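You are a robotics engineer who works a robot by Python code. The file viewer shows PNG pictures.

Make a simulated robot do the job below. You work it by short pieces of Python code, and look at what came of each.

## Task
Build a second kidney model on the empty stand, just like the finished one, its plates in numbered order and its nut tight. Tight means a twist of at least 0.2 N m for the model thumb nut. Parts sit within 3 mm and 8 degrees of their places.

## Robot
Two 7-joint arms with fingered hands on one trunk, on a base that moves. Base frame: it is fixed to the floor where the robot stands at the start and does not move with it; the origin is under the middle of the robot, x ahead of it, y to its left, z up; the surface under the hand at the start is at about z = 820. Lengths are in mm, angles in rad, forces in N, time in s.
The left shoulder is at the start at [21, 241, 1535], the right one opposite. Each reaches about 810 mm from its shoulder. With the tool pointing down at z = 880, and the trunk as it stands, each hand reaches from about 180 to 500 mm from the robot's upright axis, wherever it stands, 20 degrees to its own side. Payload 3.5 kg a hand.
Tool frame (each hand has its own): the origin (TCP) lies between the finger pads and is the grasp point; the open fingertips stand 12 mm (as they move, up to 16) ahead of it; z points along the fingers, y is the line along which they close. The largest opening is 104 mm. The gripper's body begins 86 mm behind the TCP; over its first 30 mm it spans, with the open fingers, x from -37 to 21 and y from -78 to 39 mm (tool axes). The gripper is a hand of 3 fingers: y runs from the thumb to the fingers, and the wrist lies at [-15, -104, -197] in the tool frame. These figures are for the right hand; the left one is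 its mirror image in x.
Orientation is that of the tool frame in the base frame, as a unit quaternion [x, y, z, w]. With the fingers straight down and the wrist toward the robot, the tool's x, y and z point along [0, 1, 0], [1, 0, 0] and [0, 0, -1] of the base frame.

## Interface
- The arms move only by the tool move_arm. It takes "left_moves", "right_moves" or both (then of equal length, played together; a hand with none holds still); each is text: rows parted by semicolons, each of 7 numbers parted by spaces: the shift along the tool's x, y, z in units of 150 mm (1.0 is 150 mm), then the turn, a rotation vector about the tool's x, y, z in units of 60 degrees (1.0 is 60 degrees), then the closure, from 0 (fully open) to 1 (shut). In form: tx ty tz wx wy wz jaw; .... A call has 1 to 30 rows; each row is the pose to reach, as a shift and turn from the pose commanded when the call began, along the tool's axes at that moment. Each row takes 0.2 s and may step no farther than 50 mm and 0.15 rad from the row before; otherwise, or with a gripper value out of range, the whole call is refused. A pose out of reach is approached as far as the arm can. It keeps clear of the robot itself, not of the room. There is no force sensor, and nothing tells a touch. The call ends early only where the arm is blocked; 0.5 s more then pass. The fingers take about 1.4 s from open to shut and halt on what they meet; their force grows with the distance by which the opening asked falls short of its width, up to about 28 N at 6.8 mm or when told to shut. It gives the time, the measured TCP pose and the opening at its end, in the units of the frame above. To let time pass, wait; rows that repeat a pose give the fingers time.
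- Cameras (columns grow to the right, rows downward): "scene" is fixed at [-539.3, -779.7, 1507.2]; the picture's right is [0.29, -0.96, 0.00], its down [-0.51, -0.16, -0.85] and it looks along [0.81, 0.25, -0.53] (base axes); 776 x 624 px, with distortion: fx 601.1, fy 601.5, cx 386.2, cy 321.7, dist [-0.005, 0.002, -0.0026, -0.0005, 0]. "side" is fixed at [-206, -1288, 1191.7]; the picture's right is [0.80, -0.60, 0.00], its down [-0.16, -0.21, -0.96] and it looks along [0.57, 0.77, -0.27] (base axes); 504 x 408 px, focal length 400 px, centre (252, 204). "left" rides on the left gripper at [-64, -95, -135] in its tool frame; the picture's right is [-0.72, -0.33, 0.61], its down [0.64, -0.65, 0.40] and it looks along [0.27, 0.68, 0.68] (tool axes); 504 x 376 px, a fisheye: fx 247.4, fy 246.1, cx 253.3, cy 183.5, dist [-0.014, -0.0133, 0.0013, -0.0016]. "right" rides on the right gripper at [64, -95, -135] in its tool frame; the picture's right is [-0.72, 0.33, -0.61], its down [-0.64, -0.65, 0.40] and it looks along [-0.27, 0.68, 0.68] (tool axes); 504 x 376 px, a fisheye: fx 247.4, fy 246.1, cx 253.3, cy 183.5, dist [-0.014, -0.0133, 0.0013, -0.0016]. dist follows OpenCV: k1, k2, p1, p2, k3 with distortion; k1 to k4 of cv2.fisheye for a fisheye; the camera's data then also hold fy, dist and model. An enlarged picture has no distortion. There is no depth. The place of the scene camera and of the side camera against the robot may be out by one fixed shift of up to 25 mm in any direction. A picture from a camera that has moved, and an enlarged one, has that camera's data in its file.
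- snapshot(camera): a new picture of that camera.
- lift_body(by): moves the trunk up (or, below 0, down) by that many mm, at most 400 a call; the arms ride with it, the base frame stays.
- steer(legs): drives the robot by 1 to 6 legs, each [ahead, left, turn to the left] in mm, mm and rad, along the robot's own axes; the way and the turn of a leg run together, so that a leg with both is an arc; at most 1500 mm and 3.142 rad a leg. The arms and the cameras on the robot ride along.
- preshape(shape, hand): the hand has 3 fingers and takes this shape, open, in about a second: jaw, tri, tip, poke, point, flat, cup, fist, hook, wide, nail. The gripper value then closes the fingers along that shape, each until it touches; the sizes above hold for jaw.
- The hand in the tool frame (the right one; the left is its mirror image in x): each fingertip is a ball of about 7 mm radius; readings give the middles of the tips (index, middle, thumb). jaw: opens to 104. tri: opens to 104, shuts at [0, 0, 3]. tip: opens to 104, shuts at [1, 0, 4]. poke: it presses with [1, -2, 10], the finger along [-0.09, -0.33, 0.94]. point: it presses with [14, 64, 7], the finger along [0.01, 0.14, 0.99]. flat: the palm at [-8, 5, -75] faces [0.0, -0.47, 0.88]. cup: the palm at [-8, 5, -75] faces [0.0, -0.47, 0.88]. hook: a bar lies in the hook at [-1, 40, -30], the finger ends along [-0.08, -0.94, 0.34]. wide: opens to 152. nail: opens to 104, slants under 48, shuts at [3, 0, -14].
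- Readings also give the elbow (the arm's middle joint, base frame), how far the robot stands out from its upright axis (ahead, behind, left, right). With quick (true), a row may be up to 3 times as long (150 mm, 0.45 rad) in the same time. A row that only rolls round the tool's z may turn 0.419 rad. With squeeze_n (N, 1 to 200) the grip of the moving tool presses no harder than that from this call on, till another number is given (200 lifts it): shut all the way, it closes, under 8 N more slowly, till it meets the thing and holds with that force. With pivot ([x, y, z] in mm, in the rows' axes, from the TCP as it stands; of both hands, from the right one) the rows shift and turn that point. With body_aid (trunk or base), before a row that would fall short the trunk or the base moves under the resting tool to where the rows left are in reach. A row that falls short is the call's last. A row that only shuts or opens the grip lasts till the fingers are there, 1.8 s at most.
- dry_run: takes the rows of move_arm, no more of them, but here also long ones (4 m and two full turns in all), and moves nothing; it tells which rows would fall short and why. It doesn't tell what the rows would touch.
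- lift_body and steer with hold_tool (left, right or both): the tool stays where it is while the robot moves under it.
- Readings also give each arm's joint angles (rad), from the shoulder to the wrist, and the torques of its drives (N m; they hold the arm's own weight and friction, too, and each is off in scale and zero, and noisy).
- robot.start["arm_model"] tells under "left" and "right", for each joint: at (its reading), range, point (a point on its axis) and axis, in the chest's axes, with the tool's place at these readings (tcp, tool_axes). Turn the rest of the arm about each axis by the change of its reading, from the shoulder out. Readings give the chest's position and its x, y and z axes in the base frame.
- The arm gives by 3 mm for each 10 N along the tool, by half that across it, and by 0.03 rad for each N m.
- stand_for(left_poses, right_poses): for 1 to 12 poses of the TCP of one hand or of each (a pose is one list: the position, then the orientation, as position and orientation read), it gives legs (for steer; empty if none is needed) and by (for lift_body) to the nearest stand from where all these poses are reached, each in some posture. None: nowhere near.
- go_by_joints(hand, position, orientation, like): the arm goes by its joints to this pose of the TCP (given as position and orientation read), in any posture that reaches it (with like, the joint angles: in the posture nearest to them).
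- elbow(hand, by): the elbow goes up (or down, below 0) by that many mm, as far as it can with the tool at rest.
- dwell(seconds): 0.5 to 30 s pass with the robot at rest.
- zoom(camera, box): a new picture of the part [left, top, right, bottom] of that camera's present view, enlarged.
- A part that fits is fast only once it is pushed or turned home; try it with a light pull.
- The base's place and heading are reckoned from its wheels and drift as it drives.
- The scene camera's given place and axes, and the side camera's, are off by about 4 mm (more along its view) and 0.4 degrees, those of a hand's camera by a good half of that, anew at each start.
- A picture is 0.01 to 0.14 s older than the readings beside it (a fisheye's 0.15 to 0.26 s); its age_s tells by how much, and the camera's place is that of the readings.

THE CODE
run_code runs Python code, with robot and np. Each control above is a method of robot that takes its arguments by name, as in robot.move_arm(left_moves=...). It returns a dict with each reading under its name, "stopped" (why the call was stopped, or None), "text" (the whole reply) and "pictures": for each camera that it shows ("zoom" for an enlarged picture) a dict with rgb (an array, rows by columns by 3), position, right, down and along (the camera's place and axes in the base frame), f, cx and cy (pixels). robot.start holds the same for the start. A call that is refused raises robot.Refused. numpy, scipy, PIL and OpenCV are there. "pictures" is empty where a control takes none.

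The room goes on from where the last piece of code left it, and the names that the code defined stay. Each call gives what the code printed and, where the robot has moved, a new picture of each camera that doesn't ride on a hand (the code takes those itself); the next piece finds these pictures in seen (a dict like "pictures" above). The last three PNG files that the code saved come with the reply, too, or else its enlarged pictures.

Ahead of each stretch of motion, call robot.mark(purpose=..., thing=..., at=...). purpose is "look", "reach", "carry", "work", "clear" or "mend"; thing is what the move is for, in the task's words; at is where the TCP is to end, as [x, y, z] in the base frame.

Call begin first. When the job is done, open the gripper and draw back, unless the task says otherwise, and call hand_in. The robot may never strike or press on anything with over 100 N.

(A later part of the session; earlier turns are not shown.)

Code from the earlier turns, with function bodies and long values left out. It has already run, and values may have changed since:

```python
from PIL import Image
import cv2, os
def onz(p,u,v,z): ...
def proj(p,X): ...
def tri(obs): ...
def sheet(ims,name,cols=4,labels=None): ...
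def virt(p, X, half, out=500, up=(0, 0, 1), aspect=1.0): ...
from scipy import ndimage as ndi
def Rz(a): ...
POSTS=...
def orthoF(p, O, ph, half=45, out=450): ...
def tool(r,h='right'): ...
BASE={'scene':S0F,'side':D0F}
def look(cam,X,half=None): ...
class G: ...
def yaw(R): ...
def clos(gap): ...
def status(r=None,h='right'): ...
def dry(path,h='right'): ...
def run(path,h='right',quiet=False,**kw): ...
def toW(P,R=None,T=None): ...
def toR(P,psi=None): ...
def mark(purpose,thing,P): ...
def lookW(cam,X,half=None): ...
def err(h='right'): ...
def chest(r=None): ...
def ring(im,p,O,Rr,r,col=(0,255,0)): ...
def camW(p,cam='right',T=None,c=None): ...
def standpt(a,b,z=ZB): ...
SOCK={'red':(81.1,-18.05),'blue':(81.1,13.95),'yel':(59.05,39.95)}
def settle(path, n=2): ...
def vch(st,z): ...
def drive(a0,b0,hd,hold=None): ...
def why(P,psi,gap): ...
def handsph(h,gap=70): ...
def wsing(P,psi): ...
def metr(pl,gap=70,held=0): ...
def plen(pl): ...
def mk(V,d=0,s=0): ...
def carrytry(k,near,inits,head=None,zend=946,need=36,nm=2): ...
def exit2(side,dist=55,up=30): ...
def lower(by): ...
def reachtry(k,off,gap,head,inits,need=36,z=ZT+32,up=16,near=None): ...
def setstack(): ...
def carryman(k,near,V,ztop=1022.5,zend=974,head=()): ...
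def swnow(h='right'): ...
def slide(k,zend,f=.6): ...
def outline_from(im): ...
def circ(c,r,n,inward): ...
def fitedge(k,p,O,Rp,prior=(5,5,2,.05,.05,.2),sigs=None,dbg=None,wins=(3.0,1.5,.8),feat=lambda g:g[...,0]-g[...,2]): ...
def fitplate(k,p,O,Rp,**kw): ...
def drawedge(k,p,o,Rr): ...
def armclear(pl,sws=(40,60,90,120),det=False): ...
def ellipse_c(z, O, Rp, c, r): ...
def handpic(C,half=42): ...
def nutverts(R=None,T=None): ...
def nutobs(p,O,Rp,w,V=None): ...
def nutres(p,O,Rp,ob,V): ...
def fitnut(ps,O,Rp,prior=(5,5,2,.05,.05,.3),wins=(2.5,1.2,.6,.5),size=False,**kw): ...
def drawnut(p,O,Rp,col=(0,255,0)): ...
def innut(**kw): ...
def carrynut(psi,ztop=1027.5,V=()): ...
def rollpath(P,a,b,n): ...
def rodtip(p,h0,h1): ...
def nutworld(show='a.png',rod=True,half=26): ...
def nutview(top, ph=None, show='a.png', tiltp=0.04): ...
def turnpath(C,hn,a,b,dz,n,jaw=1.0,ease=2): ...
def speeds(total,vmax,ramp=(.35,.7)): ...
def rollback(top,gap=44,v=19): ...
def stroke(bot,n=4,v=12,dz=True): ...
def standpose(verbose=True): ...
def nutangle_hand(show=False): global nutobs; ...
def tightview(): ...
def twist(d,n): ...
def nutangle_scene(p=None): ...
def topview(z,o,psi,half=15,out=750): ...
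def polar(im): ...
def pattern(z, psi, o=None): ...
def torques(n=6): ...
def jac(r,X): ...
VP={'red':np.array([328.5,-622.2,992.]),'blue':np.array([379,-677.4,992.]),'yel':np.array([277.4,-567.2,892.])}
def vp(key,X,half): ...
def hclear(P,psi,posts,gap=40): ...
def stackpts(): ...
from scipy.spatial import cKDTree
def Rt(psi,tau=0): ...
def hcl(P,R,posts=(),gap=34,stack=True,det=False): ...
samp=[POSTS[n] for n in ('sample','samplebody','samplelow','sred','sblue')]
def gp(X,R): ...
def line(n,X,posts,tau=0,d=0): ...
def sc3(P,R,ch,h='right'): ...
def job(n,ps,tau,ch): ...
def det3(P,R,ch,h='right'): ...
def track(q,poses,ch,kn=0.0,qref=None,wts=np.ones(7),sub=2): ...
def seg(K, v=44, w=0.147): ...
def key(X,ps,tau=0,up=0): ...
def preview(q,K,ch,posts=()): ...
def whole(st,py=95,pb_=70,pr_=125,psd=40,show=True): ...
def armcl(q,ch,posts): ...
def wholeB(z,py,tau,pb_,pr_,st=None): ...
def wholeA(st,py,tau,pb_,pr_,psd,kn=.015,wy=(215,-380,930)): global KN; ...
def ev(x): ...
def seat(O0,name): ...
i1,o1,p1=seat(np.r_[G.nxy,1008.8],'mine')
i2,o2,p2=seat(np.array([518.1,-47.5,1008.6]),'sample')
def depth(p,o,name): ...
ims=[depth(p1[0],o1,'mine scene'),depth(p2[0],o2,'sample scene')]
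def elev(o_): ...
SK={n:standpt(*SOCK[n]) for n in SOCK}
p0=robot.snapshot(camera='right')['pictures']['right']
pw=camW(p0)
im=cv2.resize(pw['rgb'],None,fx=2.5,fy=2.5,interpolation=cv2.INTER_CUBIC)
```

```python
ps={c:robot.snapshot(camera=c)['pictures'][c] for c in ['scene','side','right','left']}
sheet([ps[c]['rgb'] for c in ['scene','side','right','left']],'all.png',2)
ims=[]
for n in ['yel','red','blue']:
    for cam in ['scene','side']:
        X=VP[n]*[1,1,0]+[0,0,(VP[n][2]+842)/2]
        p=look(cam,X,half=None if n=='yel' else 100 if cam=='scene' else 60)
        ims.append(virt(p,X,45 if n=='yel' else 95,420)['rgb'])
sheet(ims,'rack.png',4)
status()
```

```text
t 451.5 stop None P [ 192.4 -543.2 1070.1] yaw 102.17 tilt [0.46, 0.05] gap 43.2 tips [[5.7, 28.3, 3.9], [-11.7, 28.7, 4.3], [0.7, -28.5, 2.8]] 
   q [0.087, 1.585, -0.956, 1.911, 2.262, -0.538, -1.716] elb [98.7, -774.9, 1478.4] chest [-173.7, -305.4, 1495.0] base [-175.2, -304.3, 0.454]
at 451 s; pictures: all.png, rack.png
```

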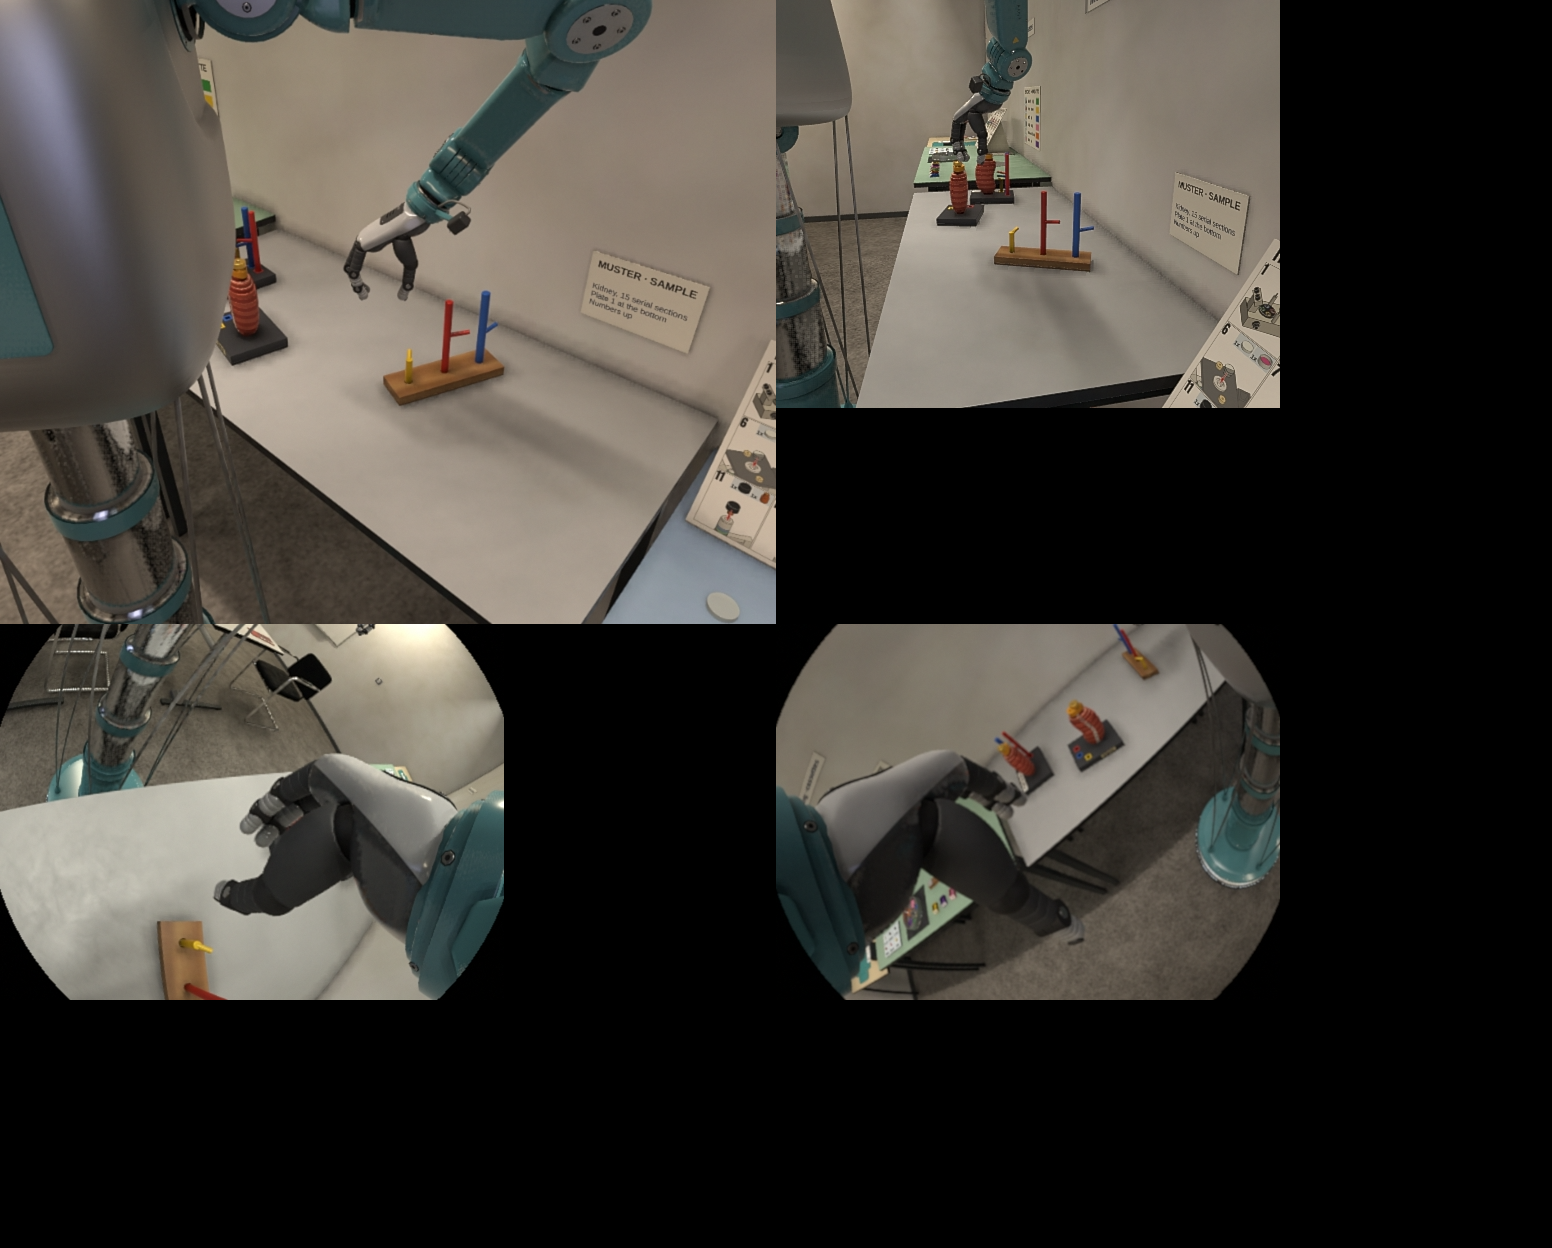

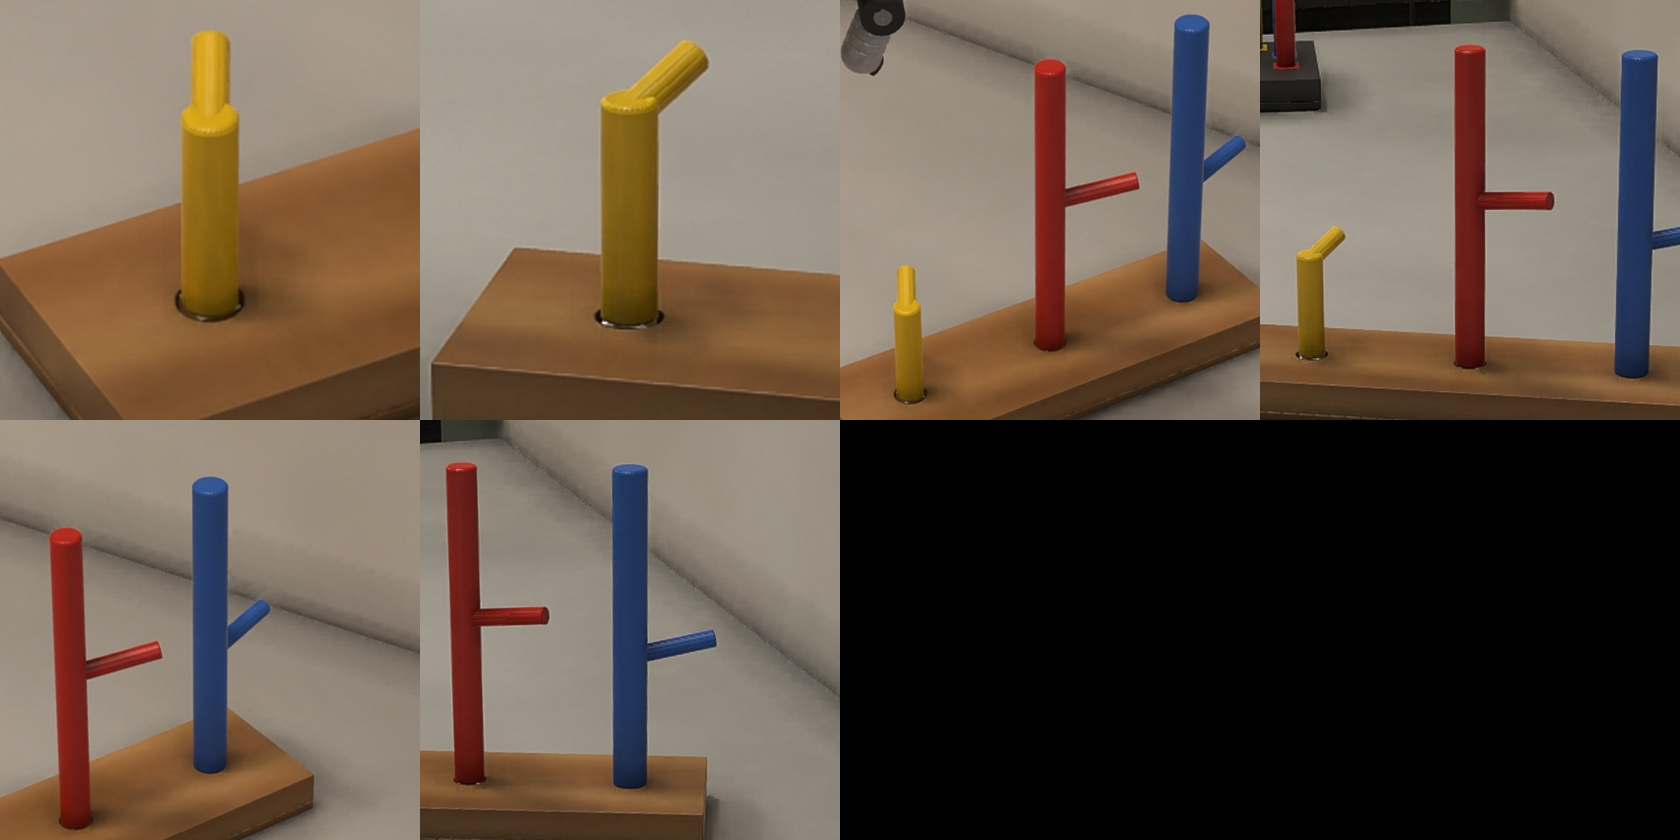

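```python
def wholeB(zc,py,tau,pb_,pr_,wy=(215,-380,930),verbose=False):
    x,y,th=G.r['robot x, y, heading'];s=(x,y,np.degrees(th));q=np.array(G.r['right_joint angles']);out=[];rack=[POSTS['red'],POSTS['blue']]
    ch1=chest();ch=vch(s,zc);dz=1495-zc
    Xy=np.r_[VP['yel'][:2],876];ky=key(Xy,py,tau,40);Sy=np.r_[SK['yel'][:2],880];a=key(Sy,py-83,tau,35)
    Xb=np.r_[VP['blue'][:2],974];b=key(Xb,pb_,0,45);Sb=np.r_[SK['blue'][:2],978];a2=key(Sb,pb_-81,0,35);Xr=np.r_[VP['red'][:2],974];b3=key(Xr,pr_,0,45);Sr=np.r_[SK['red'][:2],978];a3=key(Sr,pr_-79,0,35);u=np.array([0,0,20,0,0])
    for n,K,c in (('above',[np.r_[G.cmd['right'][0],G.psi['right'],0],ky+[0,0,dz,0,0]],ch1),('yel',[ky,key(Xy,py,tau),ky],ch),('yel sock',[ky,np.r_[wy,py-35,tau],np.r_[235,-170,935,py-70,tau],a,key(Sy,py-83,tau),a],ch),
                  ('blue',[a,np.r_[310,-140,1040,py-78,tau/2],b,key(Xb,pb_),b],ch),('blue sock',[b,np.r_[440,-400,1030,pb_-40,0],a2,key(Sb,pb_-81),a2+u],ch),('red',[a2+u,b3,key(Xr,pr_),b3],ch),('red sock',[b3,np.r_[410,-380,1030,pr_-40,0],a3,key(Sr,pr_-79)],ch)):
        q,m=preview(q,K,c,rack if 'yel' in n else ());out.append((n,m,q))
        if verbose: print(n,m,q.round(2).tolist())
    return out
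print(vch((-175.2,-304.3,26),1495)[0],chest()[0])
for zc in (1400,1340):
  for py in (106,95):
    print('---',zc,py);o=wholeB(zc,py,-20,80,122,verbose=True)
```

```text
[-172.7 -303.1 1495. ] [-173.7 -305.4 1495. ]
--- 1400 106
above (3, 0, 0.31, 225, 233) [0.02, 1.38, -0.88, 1.56, 2.56, -0.5, -2.39]
yel (3, 0, 0.29, 73, 224) [-0.07, 1.39, -0.78, 1.58, 2.58, -0.5, -2.42]
yel sock (15, 367, 0.06, 110, 87) [1.21, 0.78, -2.11, 1.93, 2.81, 1.09, -1.56]
blue (20, 326, 0.05, 73, 80) [1.18, 1.44, -1.81, 1.06, 2.65, -1.02, -1.84]
blue sock (17, 0, 0.29, 82, 125) [1.21, 0.24, -1.55, 1.32, 0.57, -1.44, 1.67]
red (20, 0, 0.55, 86, 166) [0.97, 1.36, -1.44, 1.19, 2.27, -1.35, -2.1]
red sock (14, 0, 0.61, 88, 161) [1.07, 0.45, -1.47, 1.27, 0.69, -0.8, 0.8]
--- 1400 95
above (3, 0, 0.16, 247, 235) [-0.04, 1.41, -0.87, 1.65, 2.71, -0.3, -2.39]
yel (3, 0, 0.13, 84, 226) [-0.17, 1.41, -0.73, 1.66, 2.73, -0.3, -2.43]
yel sock (15, 44, 0.05, 121, -10) [0.63, -0.25, -0.62, 0.79, 2.58, 1.28, -2.23]
blue (20, 323, 0.01, 90, 1) [-1.14, 1.67, 0.46, 1.21, 2.7, -0.91, -1.84]
blue sock (17, 373, 0.0, 98, 229) [-1.15, 2.47, 0.53, 1.56, 2.15, -0.23, 0.6]
red (20, 269, 0.0, 84, 229) [-1.15, 2.21, -0.16, 1.2, 0.21, 1.1, 0.45]
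red sock (14, 333, 0.0, 83, 242) [-1.15, 2.04, 0.5, 1.91, -1.19, -0.08, 3.0]
--- 1340 106
above (3, 0, 0.2, 225, 245) [0.11, 1.58, -0.97, 1.75, 2.66, -0.47, -2.37]
yel (3, 0, 0.06, 73, 241) [0.08, 1.62, -0.95, 1.78, 2.8, -0.44, -2.51]
yel sock (15, 557, 0.06, 110, 148) [-0.79, 1.52, -0.13, 2.45, 2.6, 0.78, -1.95]
blue (20, 535, 0.06, 73, 156) [1.11, 1.57, -1.51, 1.21, 2.45, -1.1, -1.65]
blue sock (17, 0, 0.36, 82, 131) [1.19, 0.26, -1.31, 1.45, 0.5, -1.65, 1.54]
red (20, 0, 0.48, 86, 167) [0.83, 1.47, -1.11, 1.34, 2.2, -1.46, -1.97]
red sock (14, 0, 0.6, 88, 164) [1.03, 0.49, -1.21, 1.45, 0.67, -1.04, 0.69]
--- 1340 95
above (3, 0, 0.02, 247, 246) [0.15, 1.61, -1.06, 1.84, 2.84, -0.27, -2.4]
yel (3, 9, 0.07, 84, 241) [0.87, 1.62, -1.75, 1.86, 2.78, -0.26, -2.36]
yel sock (15, 46, 0.0, 119, -13) [0.59, -0.23, -0.58, 1.1, 2.57, 1.48, -2.4]
blue (20, 346, 0.01, 73, -1) [-0.33, 1.5, 0.03, 1.21, 2.32, -1.16, -1.59]
blue sock (17, 0, 0.26, 82, 89) [0.89, 0.1, -0.85, 1.45, 0.06, -1.75, 1.19]
red (20, 0, 0.33, 86, 118) [0.22, 1.35, -0.31, 1.34, 2.0, -1.59, -1.89]
red sock (14, 0, 0.42, 88, 129) [0.79, 0.34, -0.79, 1.45, 0.48, -1.19, 0.42]
at 451 s; pictures: none, as the robot has not moved
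```

```python
import time,itertools
t0=time.time()
Sy=np.r_[SK['yel'][:2],880];Xy=np.r_[VP['yel'][:2],876]
for ps_ in (10,23,35,45,55):
    print(ps_,[ (tau,int(hcl(gp(Sy,Rt(ps_,tau)),Rt(ps_,tau),samp,34)),int(hcl(gp(Xy,Rt(ps_+83,tau)),Rt(ps_+83,tau),[POSTS['red'],POSTS['blue']],34))) for tau in (0,-5,-10,-15,-20)])
res=[]
for zc,py,tau in itertools.product((1495,1440,1380),(106,120,135),(-8,-14,-20)):
    o=wholeB(zc,py,tau,80,122)
    res.append((zc,py,tau,o));print(zc,py,tau,[(m[1],m[2],m[4]) for n,m,q in o])
print(time.time()-t0)
```

```text
10 [(0, 10, -1), (-5, 19, 9), (-10, 28, 20), (-15, 30, 30), (-20, 30, 41)]
23 [(0, 4, -10), (-5, 14, -1), (-10, 23, 8), (-15, 29, 18), (-20, 29, 28)]
35 [(0, -3, -14), (-5, 8, -9), (-10, 18, -2), (-15, 24, 6), (-20, 24, 15)]
45 [(0, -12, -14), (-5, -1, -13), (-10, 10, -9), (-15, 20, -3), (-20, 20, 4)]
55 [(0, -21, -11), (-5, -10, -14), (-10, 0, -14), (-15, 11, -11), (-20, 16, -5)]
1495 106 -8 [(0, 0.64, 190), (0, 0.66, 169), (30, 0.13, -49), (19, 0.17, -28), (0, 0.16, 10), (0, 0.33, 14), (0, 0.43, 64)]
1495 106 -14 [(0, 0.6, 193), (0, 0.55, 172), (48, 0.01, 0), (846, 0.06, 1), (787, 0.06, -2), (316, 0.11, -8), (0, 0.63, 119)]
1495 106 -20 [(0, 0.49, 194), (0, 0.41, 173), (51, 0.04, 0), (225, 0.01, -8), (0, 0.37, 67), (0, 0.35, 116), (0, 0.62, 114)]
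1495 120 -8 [(0, 0.64, 183), (0, 0.46, 160), (15, 0.19, -9), (19, 0.27, 0), (0, 0.17, 12), (0, 0.35, 18), (0, 0.44, 65)]
1495 120 -14 [(0, 0.53, 187), (0, 0.38, 165), (30, 0.14, -46), (19, 0.16, -34), (0, 0.12, 0), (0, 0.26, -4), (0, 0.4, 57)]
1495 120 -20 [(0, 0.39, 189), (0, 0.25, 166), (31, 0.03, -104), (616, 0.02, 8), (564, 0.16, 8), (0, 0.32, 11), (0, 0.42, 63)]
1495 135 -8 [(0, 0.45, 175), (5, 0.18, 146), (11, 0.26, 31), (19, 0.4, 38), (0, 0.2, 21), (0, 0.35, 36), (0, 0.47, 71)]
1495 135 -14 [(0, 0.35, 179), (28, 0.07, 147), (613, 0.11, 148), (595, 0.19, 152), (0, 0.17, 12), (0, 0.35, 19), (0, 0.44, 66)]
1495 135 -20 [(0, 0.23, 199), (0, 0.0, 152), (14, 0.15, -38), (19, 0.17, -27), (0, 0.09, -7), (0, 0.21, -15), (0, 0.38, 54)]
1440 106 -8 [(0, 0.63, 226), (0, 0.66, 201), (0, 0.23, -4), (0, 0.29, 6), (0, 0.26, 26), (0, 0.36, 46), (0, 0.39, 81)]
1440 106 -14 [(0, 0.54, 228), (0, 0.56, 204), (24, 0.14, -40), (0, 0.18, -21), (0, 0.2, 15), (0, 0.31, 27), (0, 0.35, 73)]
1440 106 -20 [(0, 0.4, 230), (0, 0.42, 206), (55, 0.03, 11), (278, 0.01, -10), (0, 0.38, 55), (0, 0.48, 86), (0, 0.51, 102)]
1440 120 -8 [(0, 0.66, 221), (0, 0.7, 195), (0, 0.32, 26), (0, 0.4, 33), (0, 0.28, 31), (0, 0.38, 53), (0, 0.41, 85)]
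1440 120 -14 [(0, 0.64, 224), (0, 0.58, 198), (0, 0.25, -2), (0, 0.31, 8), (0, 0.24, 22), (0, 0.34, 39), (0, 0.38, 78)]
1440 120 -20 [(0, 0.5, 227), (0, 0.42, 201), (5, 0.14, -52), (0, 0.15, -34), (0, 0.14, 1), (0, 0.26, 4), (0, 0.3, 65)]
1440 135 -8 [(0, 0.64, 201), (0, 0.53, 187), (0, 0.41, 48), (0, 0.52, 57), (0, 0.31, 37), (0, 0.4, 61), (0, 0.44, 89)]
1440 135 -14 [(0, 0.52, 205), (0, 0.42, 191), (0, 0.35, 31), (0, 0.44, 39), (0, 0.27, 29), (0, 0.37, 49), (0, 0.4, 83)]
1440 135 -20 [(0, 0.39, 218), (0, 0.29, 192), (0, 0.27, 0), (0, 0.34, 10), (0, 0.22, 17), (0, 0.32, 32), (0, 0.36, 75)]
1380 106 -8 [(0, 0.6, 233), (0, 0.58, 225), (0, 0.37, 36), (0, 0.41, 41), (0, 0.36, 51), (0, 0.31, 75), (0, 0.34, 102)]
1380 106 -14 [(0, 0.47, 236), (0, 0.43, 229), (0, 0.3, 18), (0, 0.34, 29), (0, 0.33, 44), (0, 0.28, 67), (0, 0.31, 98)]
1380 106 -20 [(0, 0.27, 238), (0, 0.21, 231), (422, 0.01, 87), (408, 0.01, 47), (0, 0.3, 135), (0, 0.51, 174), (0, 0.57, 171)]
1380 120 -8 [(0, 0.65, 227), (0, 0.71, 219), (0, 0.43, 52), (0, 0.51, 59), (0, 0.38, 55), (0, 0.33, 80), (0, 0.36, 104)]
1380 120 -14 [(0, 0.6, 236), (0, 0.58, 223), (0, 0.39, 38), (0, 0.44, 45), (0, 0.34, 47), (0, 0.3, 71), (0, 0.33, 100)]
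1380 120 -20 [(0, 0.45, 238), (0, 0.42, 226), (0, 0.31, 11), (0, 0.35, 23), (0, 0.29, 35), (0, 0.24, 55), (0, 0.28, 92)]
1380 135 -8 [(0, 0.67, 220), (0, 0.7, 212), (0, 0.51, 70), (0, 0.61, 80), (0, 0.38, 60), (0, 0.36, 87), (0, 0.39, 108)]
1380 135 -14 [(0, 0.65, 224), (0, 0.57, 216), (0, 0.45, 56), (0, 0.54, 64), (0, 0.37, 52), (0, 0.32, 77), (0, 0.35, 103)]
1380 135 -20 [(0, 0.49, 232), (0, 0.42, 219), (0, 0.41, 39), (0, 0.47, 47), (0, 0.32, 42), (0, 0.27, 64), (0, 0.31, 97)]
19.568892240524292
at 451 s; pictures: none, as the robot has not moved
```

```python
t0=time.time()
for zc,py,tau in itertools.product((1380,1340,1300),(92,99,106),(-8,-11,-14)):
    o=wholeB(zc,py,tau,80,122)
    print(zc,py,tau,(int(hcl(gp(Sy,Rt(py-83,tau)),Rt(py-83,tau),samp,34)),int(hcl(gp(Xy,Rt(py,tau)),Rt(py,tau),[POSTS['red'],POSTS['blue']],34))),[(m[1],m[2],m[4]) for n,m,q in o],[round(q[5],2) for n,m,q in o[:3]])
print(time.time()-t0)
```

```text
1380 92 -8 (25, 16) [(0, 0.51, 237), (0, 0.46, 230), (0, 0.28, 17), (0, 0.32, 28), (0, 0.35, 49), (0, 0.31, 73), (0, 0.34, 101)] [-0.5, -0.48, -1.33]
1380 92 -11 (28, 23) [(0, 0.45, 238), (0, 0.38, 231), (10, 0.23, 2), (0, 0.27, 19), (0, 0.33, 43), (0, 0.28, 66), (0, 0.31, 97)] [-0.42, -0.41, -1.34]
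1380 92 -14 (30, 29) [(0, 0.35, 239), (0, 0.27, 232), (40, 0.25, 30), (0, 0.31, 36), (0, 0.38, 57), (0, 0.34, 84), (0, 0.37, 106)] [-0.35, -0.34, -1.39]
1380 99 -8 (23, 10) [(0, 0.56, 235), (0, 0.52, 228), (0, 0.33, 28), (0, 0.37, 35), (0, 0.36, 50), (0, 0.31, 75), (0, 0.34, 102)] [-0.63, -0.61, -1.28]
1380 99 -11 (28, 16) [(0, 0.49, 237), (0, 0.45, 229), (0, 0.29, 18), (0, 0.33, 29), (0, 0.34, 47), (0, 0.29, 70), (0, 0.33, 99)] [-0.55, -0.53, -1.3]
1380 99 -14 (32, 22) [(0, 0.41, 238), (0, 0.35, 231), (8, 0.24, 1), (0, 0.28, 17), (0, 0.31, 40), (0, 0.26, 62), (0, 0.3, 95)] [-0.48, -0.46, -1.3]
1380 106 -8 (20, 4) [(0, 0.6, 233), (0, 0.58, 225), (0, 0.37, 36), (0, 0.41, 41), (0, 0.36, 51), (0, 0.31, 75), (0, 0.34, 102)] [-0.75, -0.73, -1.23]
1380 106 -11 (25, 10) [(0, 0.55, 234), (0, 0.51, 227), (0, 0.34, 29), (0, 0.38, 36), (0, 0.35, 48), (0, 0.3, 72), (0, 0.33, 100)] [-0.68, -0.66, -1.25]
1380 106 -14 (29, 16) [(0, 0.47, 236), (0, 0.43, 229), (0, 0.3, 18), (0, 0.34, 29), (0, 0.33, 44), (0, 0.28, 67), (0, 0.31, 98)] [-0.61, -0.59, -1.27]
1340 92 -8 (25, 16) [(0, 0.47, 244), (0, 0.35, 240), (0, 0.19, 37), (0, 0.22, 41), (0, 0.27, 62), (0, 0.23, 87), (0, 0.27, 112)] [-0.49, -0.45, -1.48]
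1340 92 -11 (28, 23) [(0, 0.4, 245), (0, 0.25, 241), (14, 0.18, 33), (0, 0.21, 39), (0, 0.27, 60), (0, 0.22, 85), (0, 0.26, 111)] [-0.41, -0.38, -1.5]
1340 92 -14 (30, 29) [(0, 0.31, 245), (0, 0.12, 242), (473, 0.25, -17), (754, 0.15, -24), (0, 0.26, 88), (0, 0.33, 117), (0, 0.41, 128)] [-0.34, -0.31, 0.9]
1340 99 -8 (23, 10) [(0, 0.51, 242), (0, 0.42, 239), (0, 0.22, 43), (0, 0.27, 48), (0, 0.27, 62), (0, 0.24, 87), (0, 0.27, 112)] [-0.62, -0.58, -1.43]
1340 99 -11 (28, 16) [(0, 0.45, 244), (0, 0.33, 240), (0, 0.2, 35), (0, 0.26, 40), (0, 0.27, 58), (0, 0.21, 82), (0, 0.25, 109)] [-0.54, -0.5, -1.45]
1340 99 -14 (32, 22) [(0, 0.36, 244), (0, 0.22, 241), (12, 0.18, 29), (0, 0.25, 37), (0, 0.27, 56), (0, 0.2, 79), (0, 0.24, 108)] [-0.47, -0.43, -1.47]
1340 106 -8 (20, 4) [(0, 0.57, 241), (0, 0.49, 237), (0, 0.24, 50), (0, 0.31, 55), (0, 0.27, 64), (0, 0.24, 89), (0, 0.28, 113)] [-0.74, -0.7, -1.38]
1340 106 -11 (25, 10) [(0, 0.5, 242), (0, 0.41, 238), (0, 0.22, 43), (0, 0.3, 48), (0, 0.27, 60), (0, 0.22, 84), (0, 0.26, 110)] [-0.67, -0.62, -1.4]
1340 106 -14 (29, 16) [(0, 0.42, 243), (0, 0.32, 240), (0, 0.2, 35), (0, 0.3, 41), (0, 0.27, 55), (0, 0.19, 78), (0, 0.23, 108)] [-0.59, -0.56, -1.41]
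1300 92 -8 (25, 16) [(0, 0.43, 246), (0, 0.26, 246), (410, 0.06, 159), (376, 0.05, 219), (0, 0.16, 109), (0, 0.24, 138), (0, 0.43, 145)] [-0.5, -0.45, 0.59]
1300 92 -11 (28, 23) [(0, 0.37, 246), (0, 0.19, 247), (414, 0.04, 150), (379, 0.02, 208), (0, 0.16, 109), (0, 0.24, 138), (0, 0.43, 144)] [-0.42, -0.38, 0.65]
1300 92 -14 (30, 29) [(0, 0.29, 247), (0, 0.09, 248), (447, 0.03, 170), (402, 0.01, 203), (0, 0.16, 109), (0, 0.24, 138), (0, 0.43, 145)] [-0.35, -0.32, 0.58]
1300 99 -8 (23, 10) [(0, 0.47, 246), (0, 0.32, 246), (7, 0.09, 63), (0, 0.14, 68), (0, 0.14, 80), (0, 0.16, 105), (0, 0.21, 126)] [-0.62, -0.56, -1.58]
1300 99 -11 (28, 16) [(0, 0.4, 246), (0, 0.24, 246), (343, 0.05, 139), (306, 0.02, 229), (0, 0.16, 110), (0, 0.24, 139), (0, 0.44, 146)] [-0.55, -0.49, 0.56]
1300 99 -14 (32, 22) [(0, 0.32, 246), (0, 0.16, 247), (345, 0.01, 128), (309, 0.01, 223), (0, 0.16, 110), (0, 0.24, 139), (0, 0.44, 145)] [-0.47, -0.43, 0.62]
1300 106 -8 (20, 4) [(0, 0.52, 245), (0, 0.39, 245), (0, 0.12, 55), (0, 0.19, 59), (0, 0.15, 70), (0, 0.09, 94), (0, 0.15, 120)] [-0.75, -0.68, -1.51]
1300 106 -11 (25, 10) [(0, 0.45, 246), (0, 0.31, 246), (330, 0.0, 146), (295, 0.0, 229), (0, 0.16, 110), (0, 0.24, 139), (0, 0.44, 145)] [-0.67, -0.61, 0.5]
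1300 106 -14 (29, 16) [(0, 0.37, 246), (0, 0.22, 246), (339, 0.03, 142), (299, 0.03, 227), (0, 0.16, 110), (0, 0.24, 139), (0, 0.44, 146)] [-0.6, -0.55, 0.48]
18.399181127548218
at 451 s; pictures: none, as the robot has not moved
```

```python
def mkpath(K,gap=None,gspan=(0,1),v=44,w=.147):
    F=seg(K,v,w);j0=G.jaw['right'];j1=j0 if gap is None else clos(gap);n=len(F);out=[]
    for i,f in enumerate(F):
        s=np.clip(((i+1)/n-gspan[0])/(gspan[1]-gspan[0]),0,1);out.append((f[:3].copy(),Rt(f[3],f[4]),j0+(j1-j0)*s,f[3]))
    return out
def here(): return np.r_[G.cmd['right'][0],G.psi['right'],G.tau]
G.tau=0
PY,TY=101,-12
print(tool(G.r,'left')[0], G.psi['right'],yaw(G.cmd['right'][1]))
ky=key(Xy,PY,TY,35)
pl=mkpath([here(),ky+[0,0,125,0,0]],gap=38,v=30)
print(len(pl),pl[-1][0],dry(pl))
o=wholeB(1370,PY,TY,80,122,verbose=True)
```

```text
[ -38.2  125.1 1244.5] 102.58980431051627 102.58980431051627
4 [ 276.2 -563.4 1037.6] every row is in reach
right fingertips at the last pose, as now bent (base frame): [[265.0, -537.0, 1033.0], [282.0, -534.0, 1036.0], [281.0, -592.0, 1035.0]]
above (3, 0, 0.47, 213, 239) [0.11, 1.45, -0.89, 1.63, 2.39, -0.56, -2.02]
yel (3, 0, 0.41, 65, 232) [0.04, 1.48, -0.83, 1.65, 2.45, -0.53, -2.08]
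yel sock (15, 0, 0.3, 103, 24) [0.56, -0.08, -0.7, 1.19, -0.33, -1.33, 0.8]
blue (20, 0, 0.35, 73, 33) [0.02, 1.07, 0.29, 1.14, 1.64, -1.51, -1.47]
blue sock (17, 0, 0.35, 82, 50) [0.71, -0.05, -0.61, 1.39, -0.22, -1.64, 0.99]
red (20, 0, 0.28, 86, 73) [0.17, 1.14, -0.07, 1.27, 1.75, -1.73, -1.89]
red sock (14, 0, 0.31, 88, 102) [0.67, 0.23, -0.62, 1.37, 0.37, -1.16, 0.27]
at 451 s; pictures: scene, side
```

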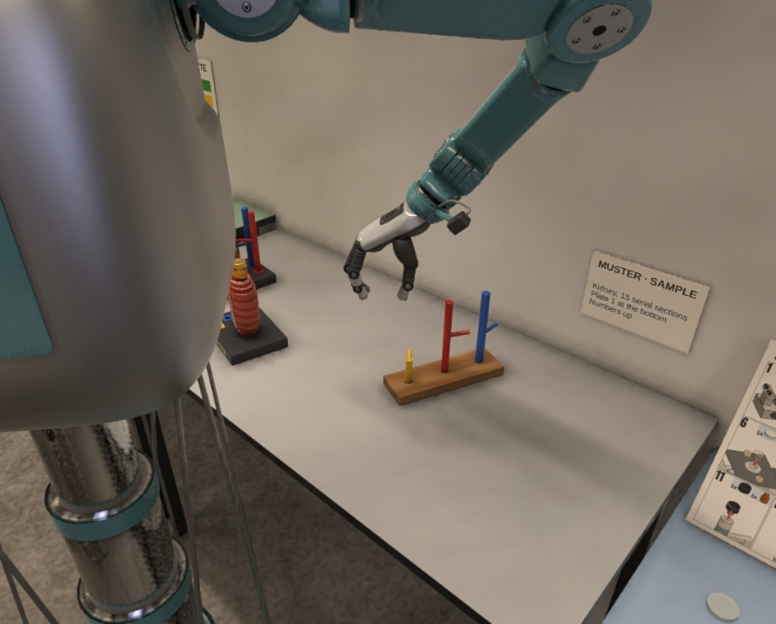

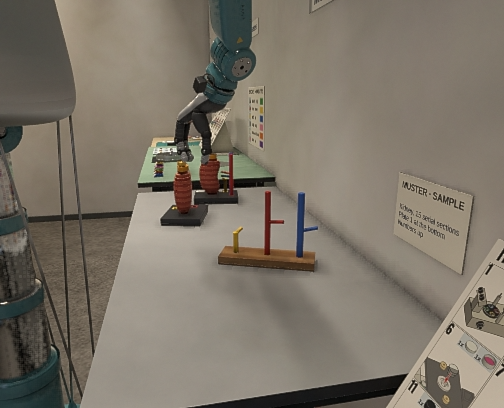

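```python
mark('reach','yellow vessel',key(Xy,PY,TY)[:3])
run(settle(pl,1),squeeze_n=12);G.tau=TY;print(err(),swnow())
def vdraw(p,vs,out=None):
    im=p['rgb'].copy()
    for (X0,X1,r) in vs:
        for X in (X0,X1): ring(im,p,np.array(X,float),np.eye(3),r)
    return im
RK=[(np.r_[VP[n][:2],842],VP[n],r) for n,r in (('yel',6),('red',7),('blue',8))]
X=np.r_[VP['yel'][:2],867];p=lookW('right',X,45);v=virt(p,X,45,600)
pf=camW(robot.snapshot(camera='right')['pictures']['right'])
sheet([vdraw(v,RK),cv2.resize(vdraw(pf,RK),None,fx=1.6,fy=1.6)],'a.png',2)
```

```text
t 453.0 stop None P [ 277.  -564.  1037.9] yaw 100.85 tilt [11.91, 2.28] gap 38.5 tips [[5.8, 25.5, 3.9], [-11.0, 25.4, 4.4], [-0.1, -26.8, 3.7]] 
   q [0.099, 1.445, -0.902, 1.616, 2.419, -0.55, -2.056] elb [100.7, -763.3, 1437.0] chest [-172.2, -303.7, 1494.7] base [-175.2, -304.3, 0.454]
(array([ 0.8, -0.6,  0.3]), array([ 0. , -0.2, -0.2])) 121.7325724402568
at 453 s; pictures: scene, side, a.png
```

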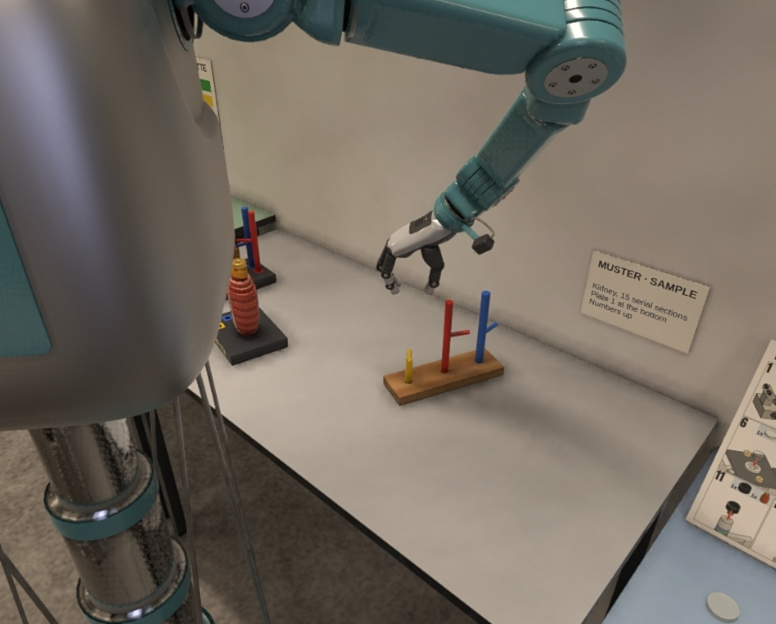

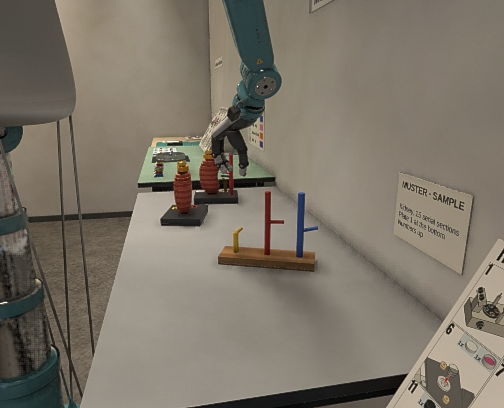

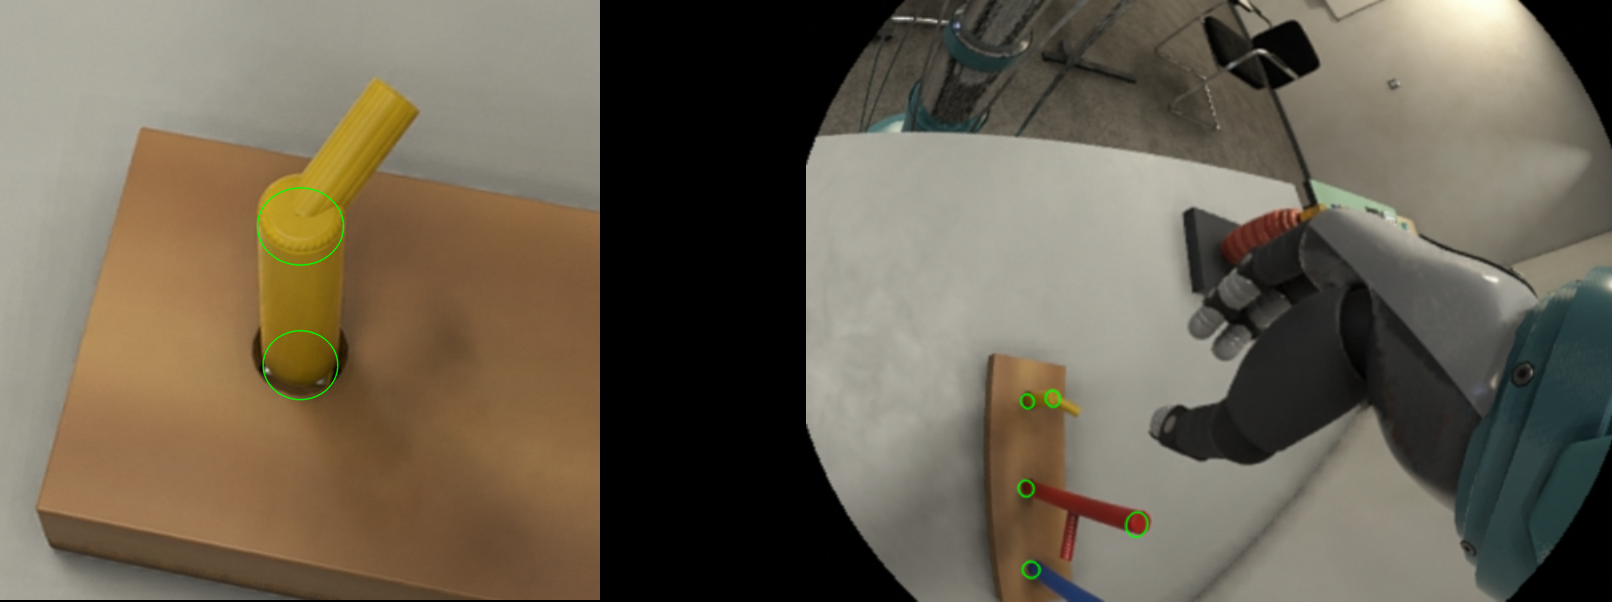

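```python
OY=[(v,(301,212),(300,354))]
print(onz(v,301,212,892),onz(v,300,354,842))
lower(-125)
p=lookW('right',X,70);v=virt(p,X,45,600)
ims=[vdraw(v,RK)]
for cam in ('scene','side'):
    p=look(cam,X+[0,0,50],100 if cam=='scene' else 60);ims.append(vdraw(virt(p,X+[0,0,60],110,600),RK))
sheet(ims,'a.png',3)
```

```text
[ 279.3 -565.3  892. ] [ 279.  -565.5  842. ]
None chest 1494.7 -> [-164.0, -297.4, 1369.1]
right [  -1.3    0.1 -124.1] [-0.1 -0.1 -0. ]
left [   1.    -1.6 -123.9] [ 0.1 -0.1 -0.1]
t 455.1 stop None P [ 275.7 -563.9  913.8] yaw 100.83 tilt [12.04, 2.17] gap 38.5 tips [[5.8, 25.5, 3.9], [-11.0, 25.4, 4.4], [-0.1, -26.8, 3.7]] 
   q [-0.44, 1.344, -0.225, 1.653, 2.164, -0.641, -1.901] elb [77.6, -772.5, 1292.3] chest [-164.0, -297.4, 1369.1] base [-175.2, -304.3, 0.454]
(array([-0.5, -0.5,  1.2]), array([-0.1, -0.3, -0.2]))
at 455 s; pictures: scene, side, a.png
```

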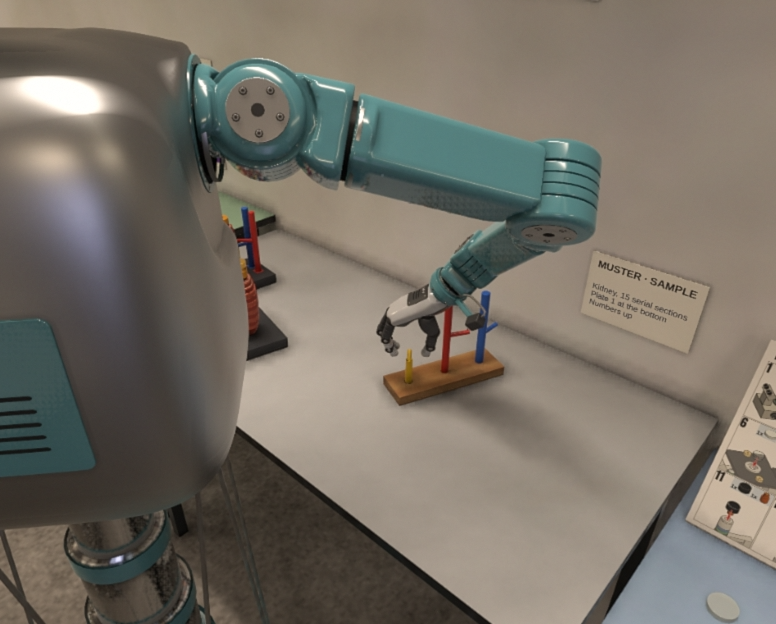

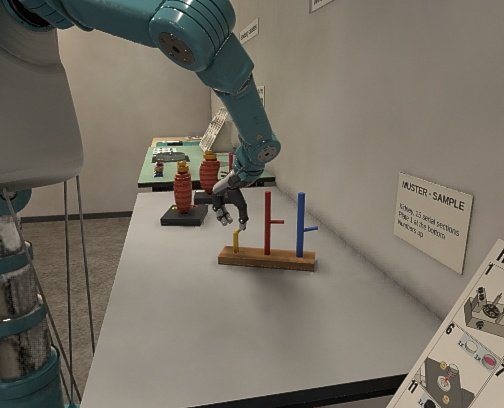

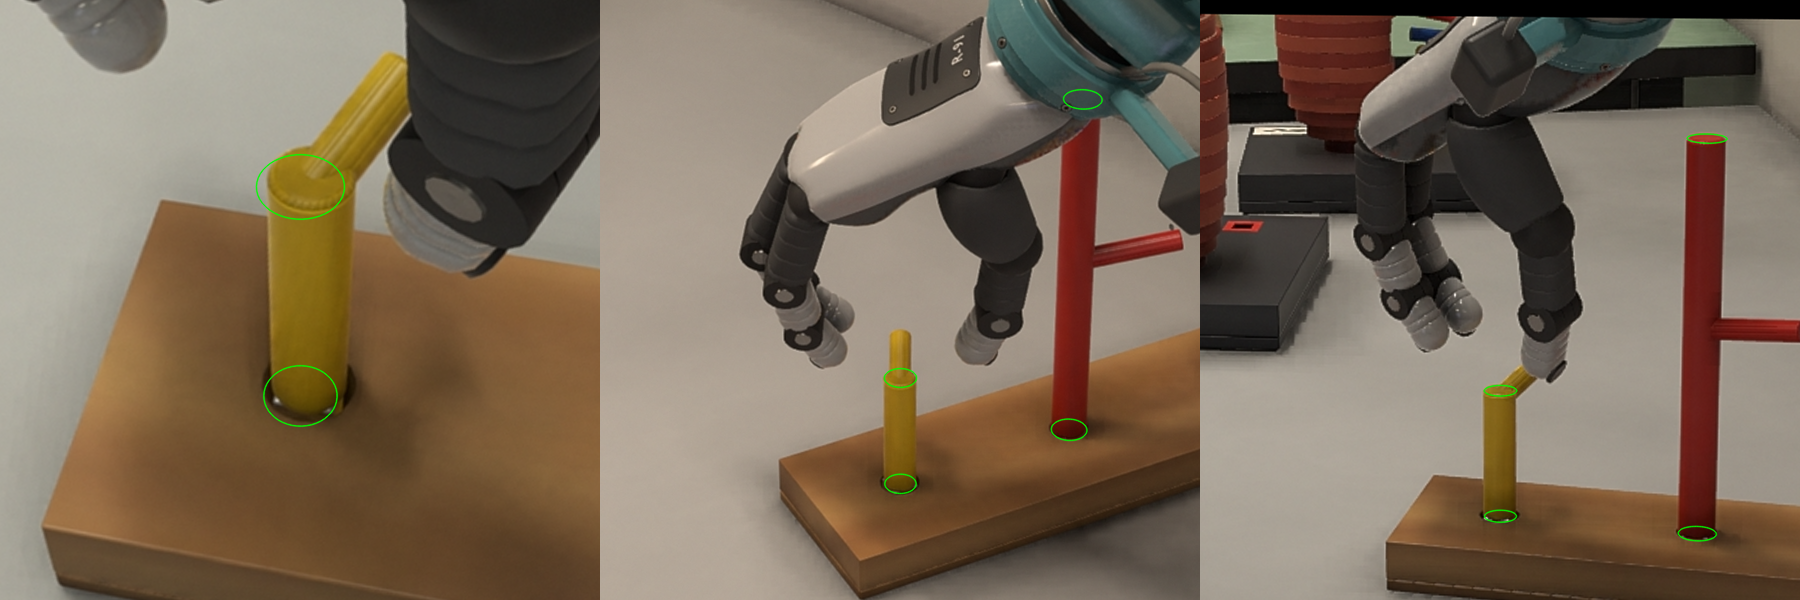

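```python
OY.append((v,(311,178),(309,385)))
print(onz(v,311,178,892),onz(v,309,385,842))
print(tri([(o[0],*o[1]) for o in OY]),tri([(o[0],*o[2]) for o in OY]))
print(toW(G.cmd['right'][0]),toW(tool(G.r,'right')[0]))
# fingertips as seen by fixed cameras, to cross-check the hand's place
Pm,Rm=toW(*G.cmd['right']);tips=np.array(G.r['right_fingertips']);T=Pm+tips@Rm.T
ims=[]
for cam in ('scene','side','right'):
    C=T.mean(0)-[0,0,12];p=lookW(cam,C,None if cam!='right' else 90);vv_=virt(p,C,50,600);im=vv_['rgb'].copy()
    for t in T:
        u=proj(vv_,t);rr=7*vv_['f']/((t-vv_['position'])@vv_['along']);cv2.circle(im,tuple((u*16).astype(int)),int(rr*16),(0,255,0),1,cv2.LINE_AA,4)
    ims.append(im)
sheet(ims,'a.png',3)
```

```text
[ 280.1 -566.6  892. ] [ 280.4 -566.2  842. ]
(array([ 280.3, -565.1,  890.6]), [0.7, 0.7]) (array([ 279.4, -566.2,  842.8]), [0.7, 0.7])
[ 274.9 -567.6  913.9] [ 274.4 -568.1  915.1]
at 455 s; pictures: a.png
```

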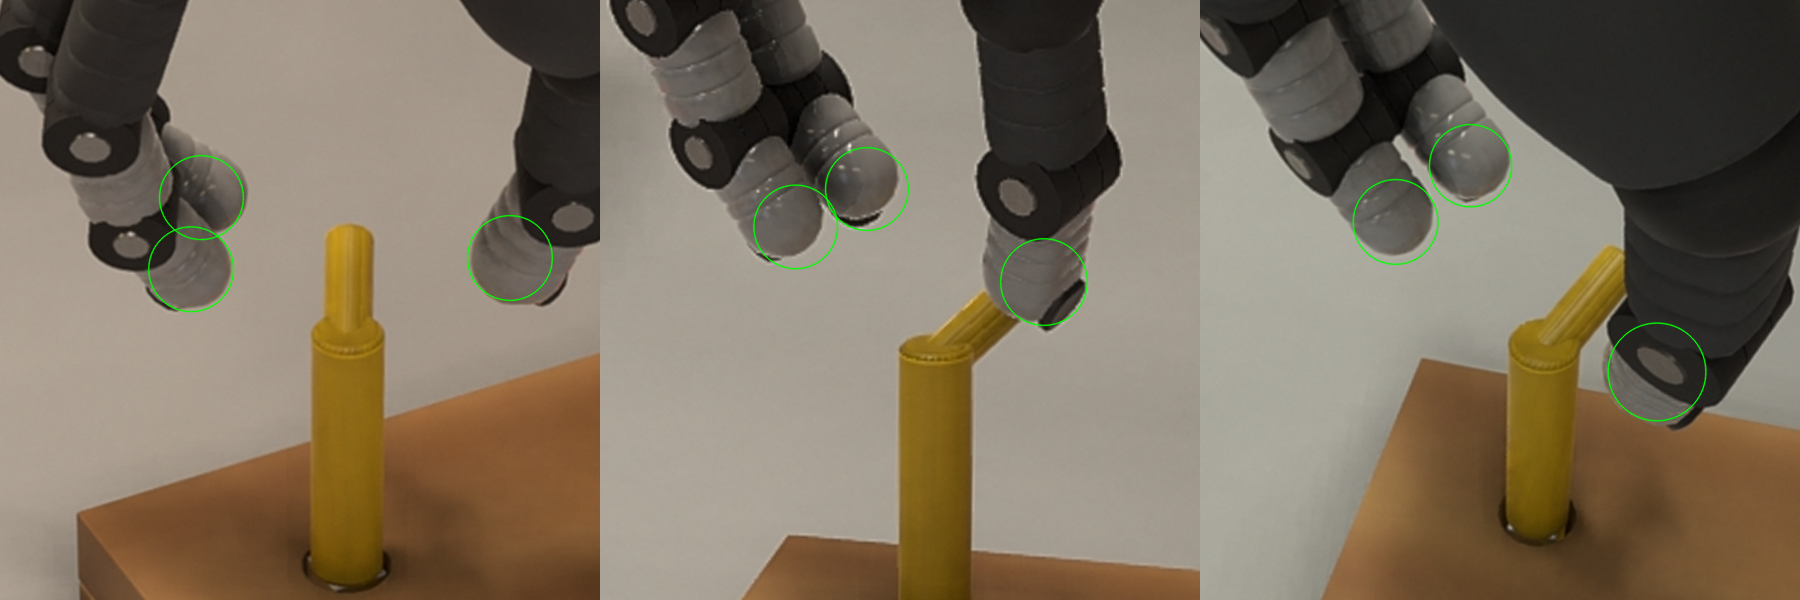

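```python
def key2(X,ps,tau=0,up=0,c=(-2.5,-1.5,3.5)): return np.r_[toR(np.asarray(X,float)-Rt(ps,tau)@np.array(c))+[0,0,up],ps,tau]
Xy=np.array([280.0,-566.3,876.]);k0=key2(Xy,PY,TY)
pl=mkpath([here(),k0+[0,0,18,0,0],k0],gap=26,gspan=(.3,1),v=14)
print(len(pl),dry(pl));mark('reach','yellow vessel',k0[:3])
pl=pl+[(pl[-1][0],pl[-1][1],1.0,pl[-1][3])]
run(pl,squeeze_n=14);print(err())
def three(C,half=45,name='a.png',cams=('scene','side','right'),draw=None,hw=None):
    ims=[];out=[]
    for cam in cams:
        p=lookW(cam,C,hw if hw else (None if cam in BASE else 90))
        if p is None: continue
        vv_=virt(p,C,half,600);out.append(vv_);ims.append(vv_['rgb'] if draw is None else draw(vv_))
    sheet(ims,name,len(ims));return out
V3=three(Xy-[0,0,5])
```

```text
3 every row is in reach
right fingertips at the last pose, as now bent (base frame): [[268.0, -537.0, 873.0], [284.0, -534.0, 876.0], [283.0, -588.0, 875.0]]
t 457.4 stop None P [ 278.  -561.9  879.1] yaw 100.85 tilt [11.91, 2.28] gap 1.3 tips [[5.5, 6.2, 4.1], [-11.2, 8.7, 5.2], [-0.4, -9.5, 3.2]] 
   q [-0.288, 1.204, -0.323, 1.532, 2.053, -0.705, -1.911] elb [71.0, -758.3, 1248.2] chest [-163.6, -297.3, 1369.0] base [-175.2, -304.3, 0.454]
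(array([ 0.1, -0.7,  1.5]), array([ 0. , -0.2, -0.2]))
at 457 s; pictures: scene, side, a.png
```

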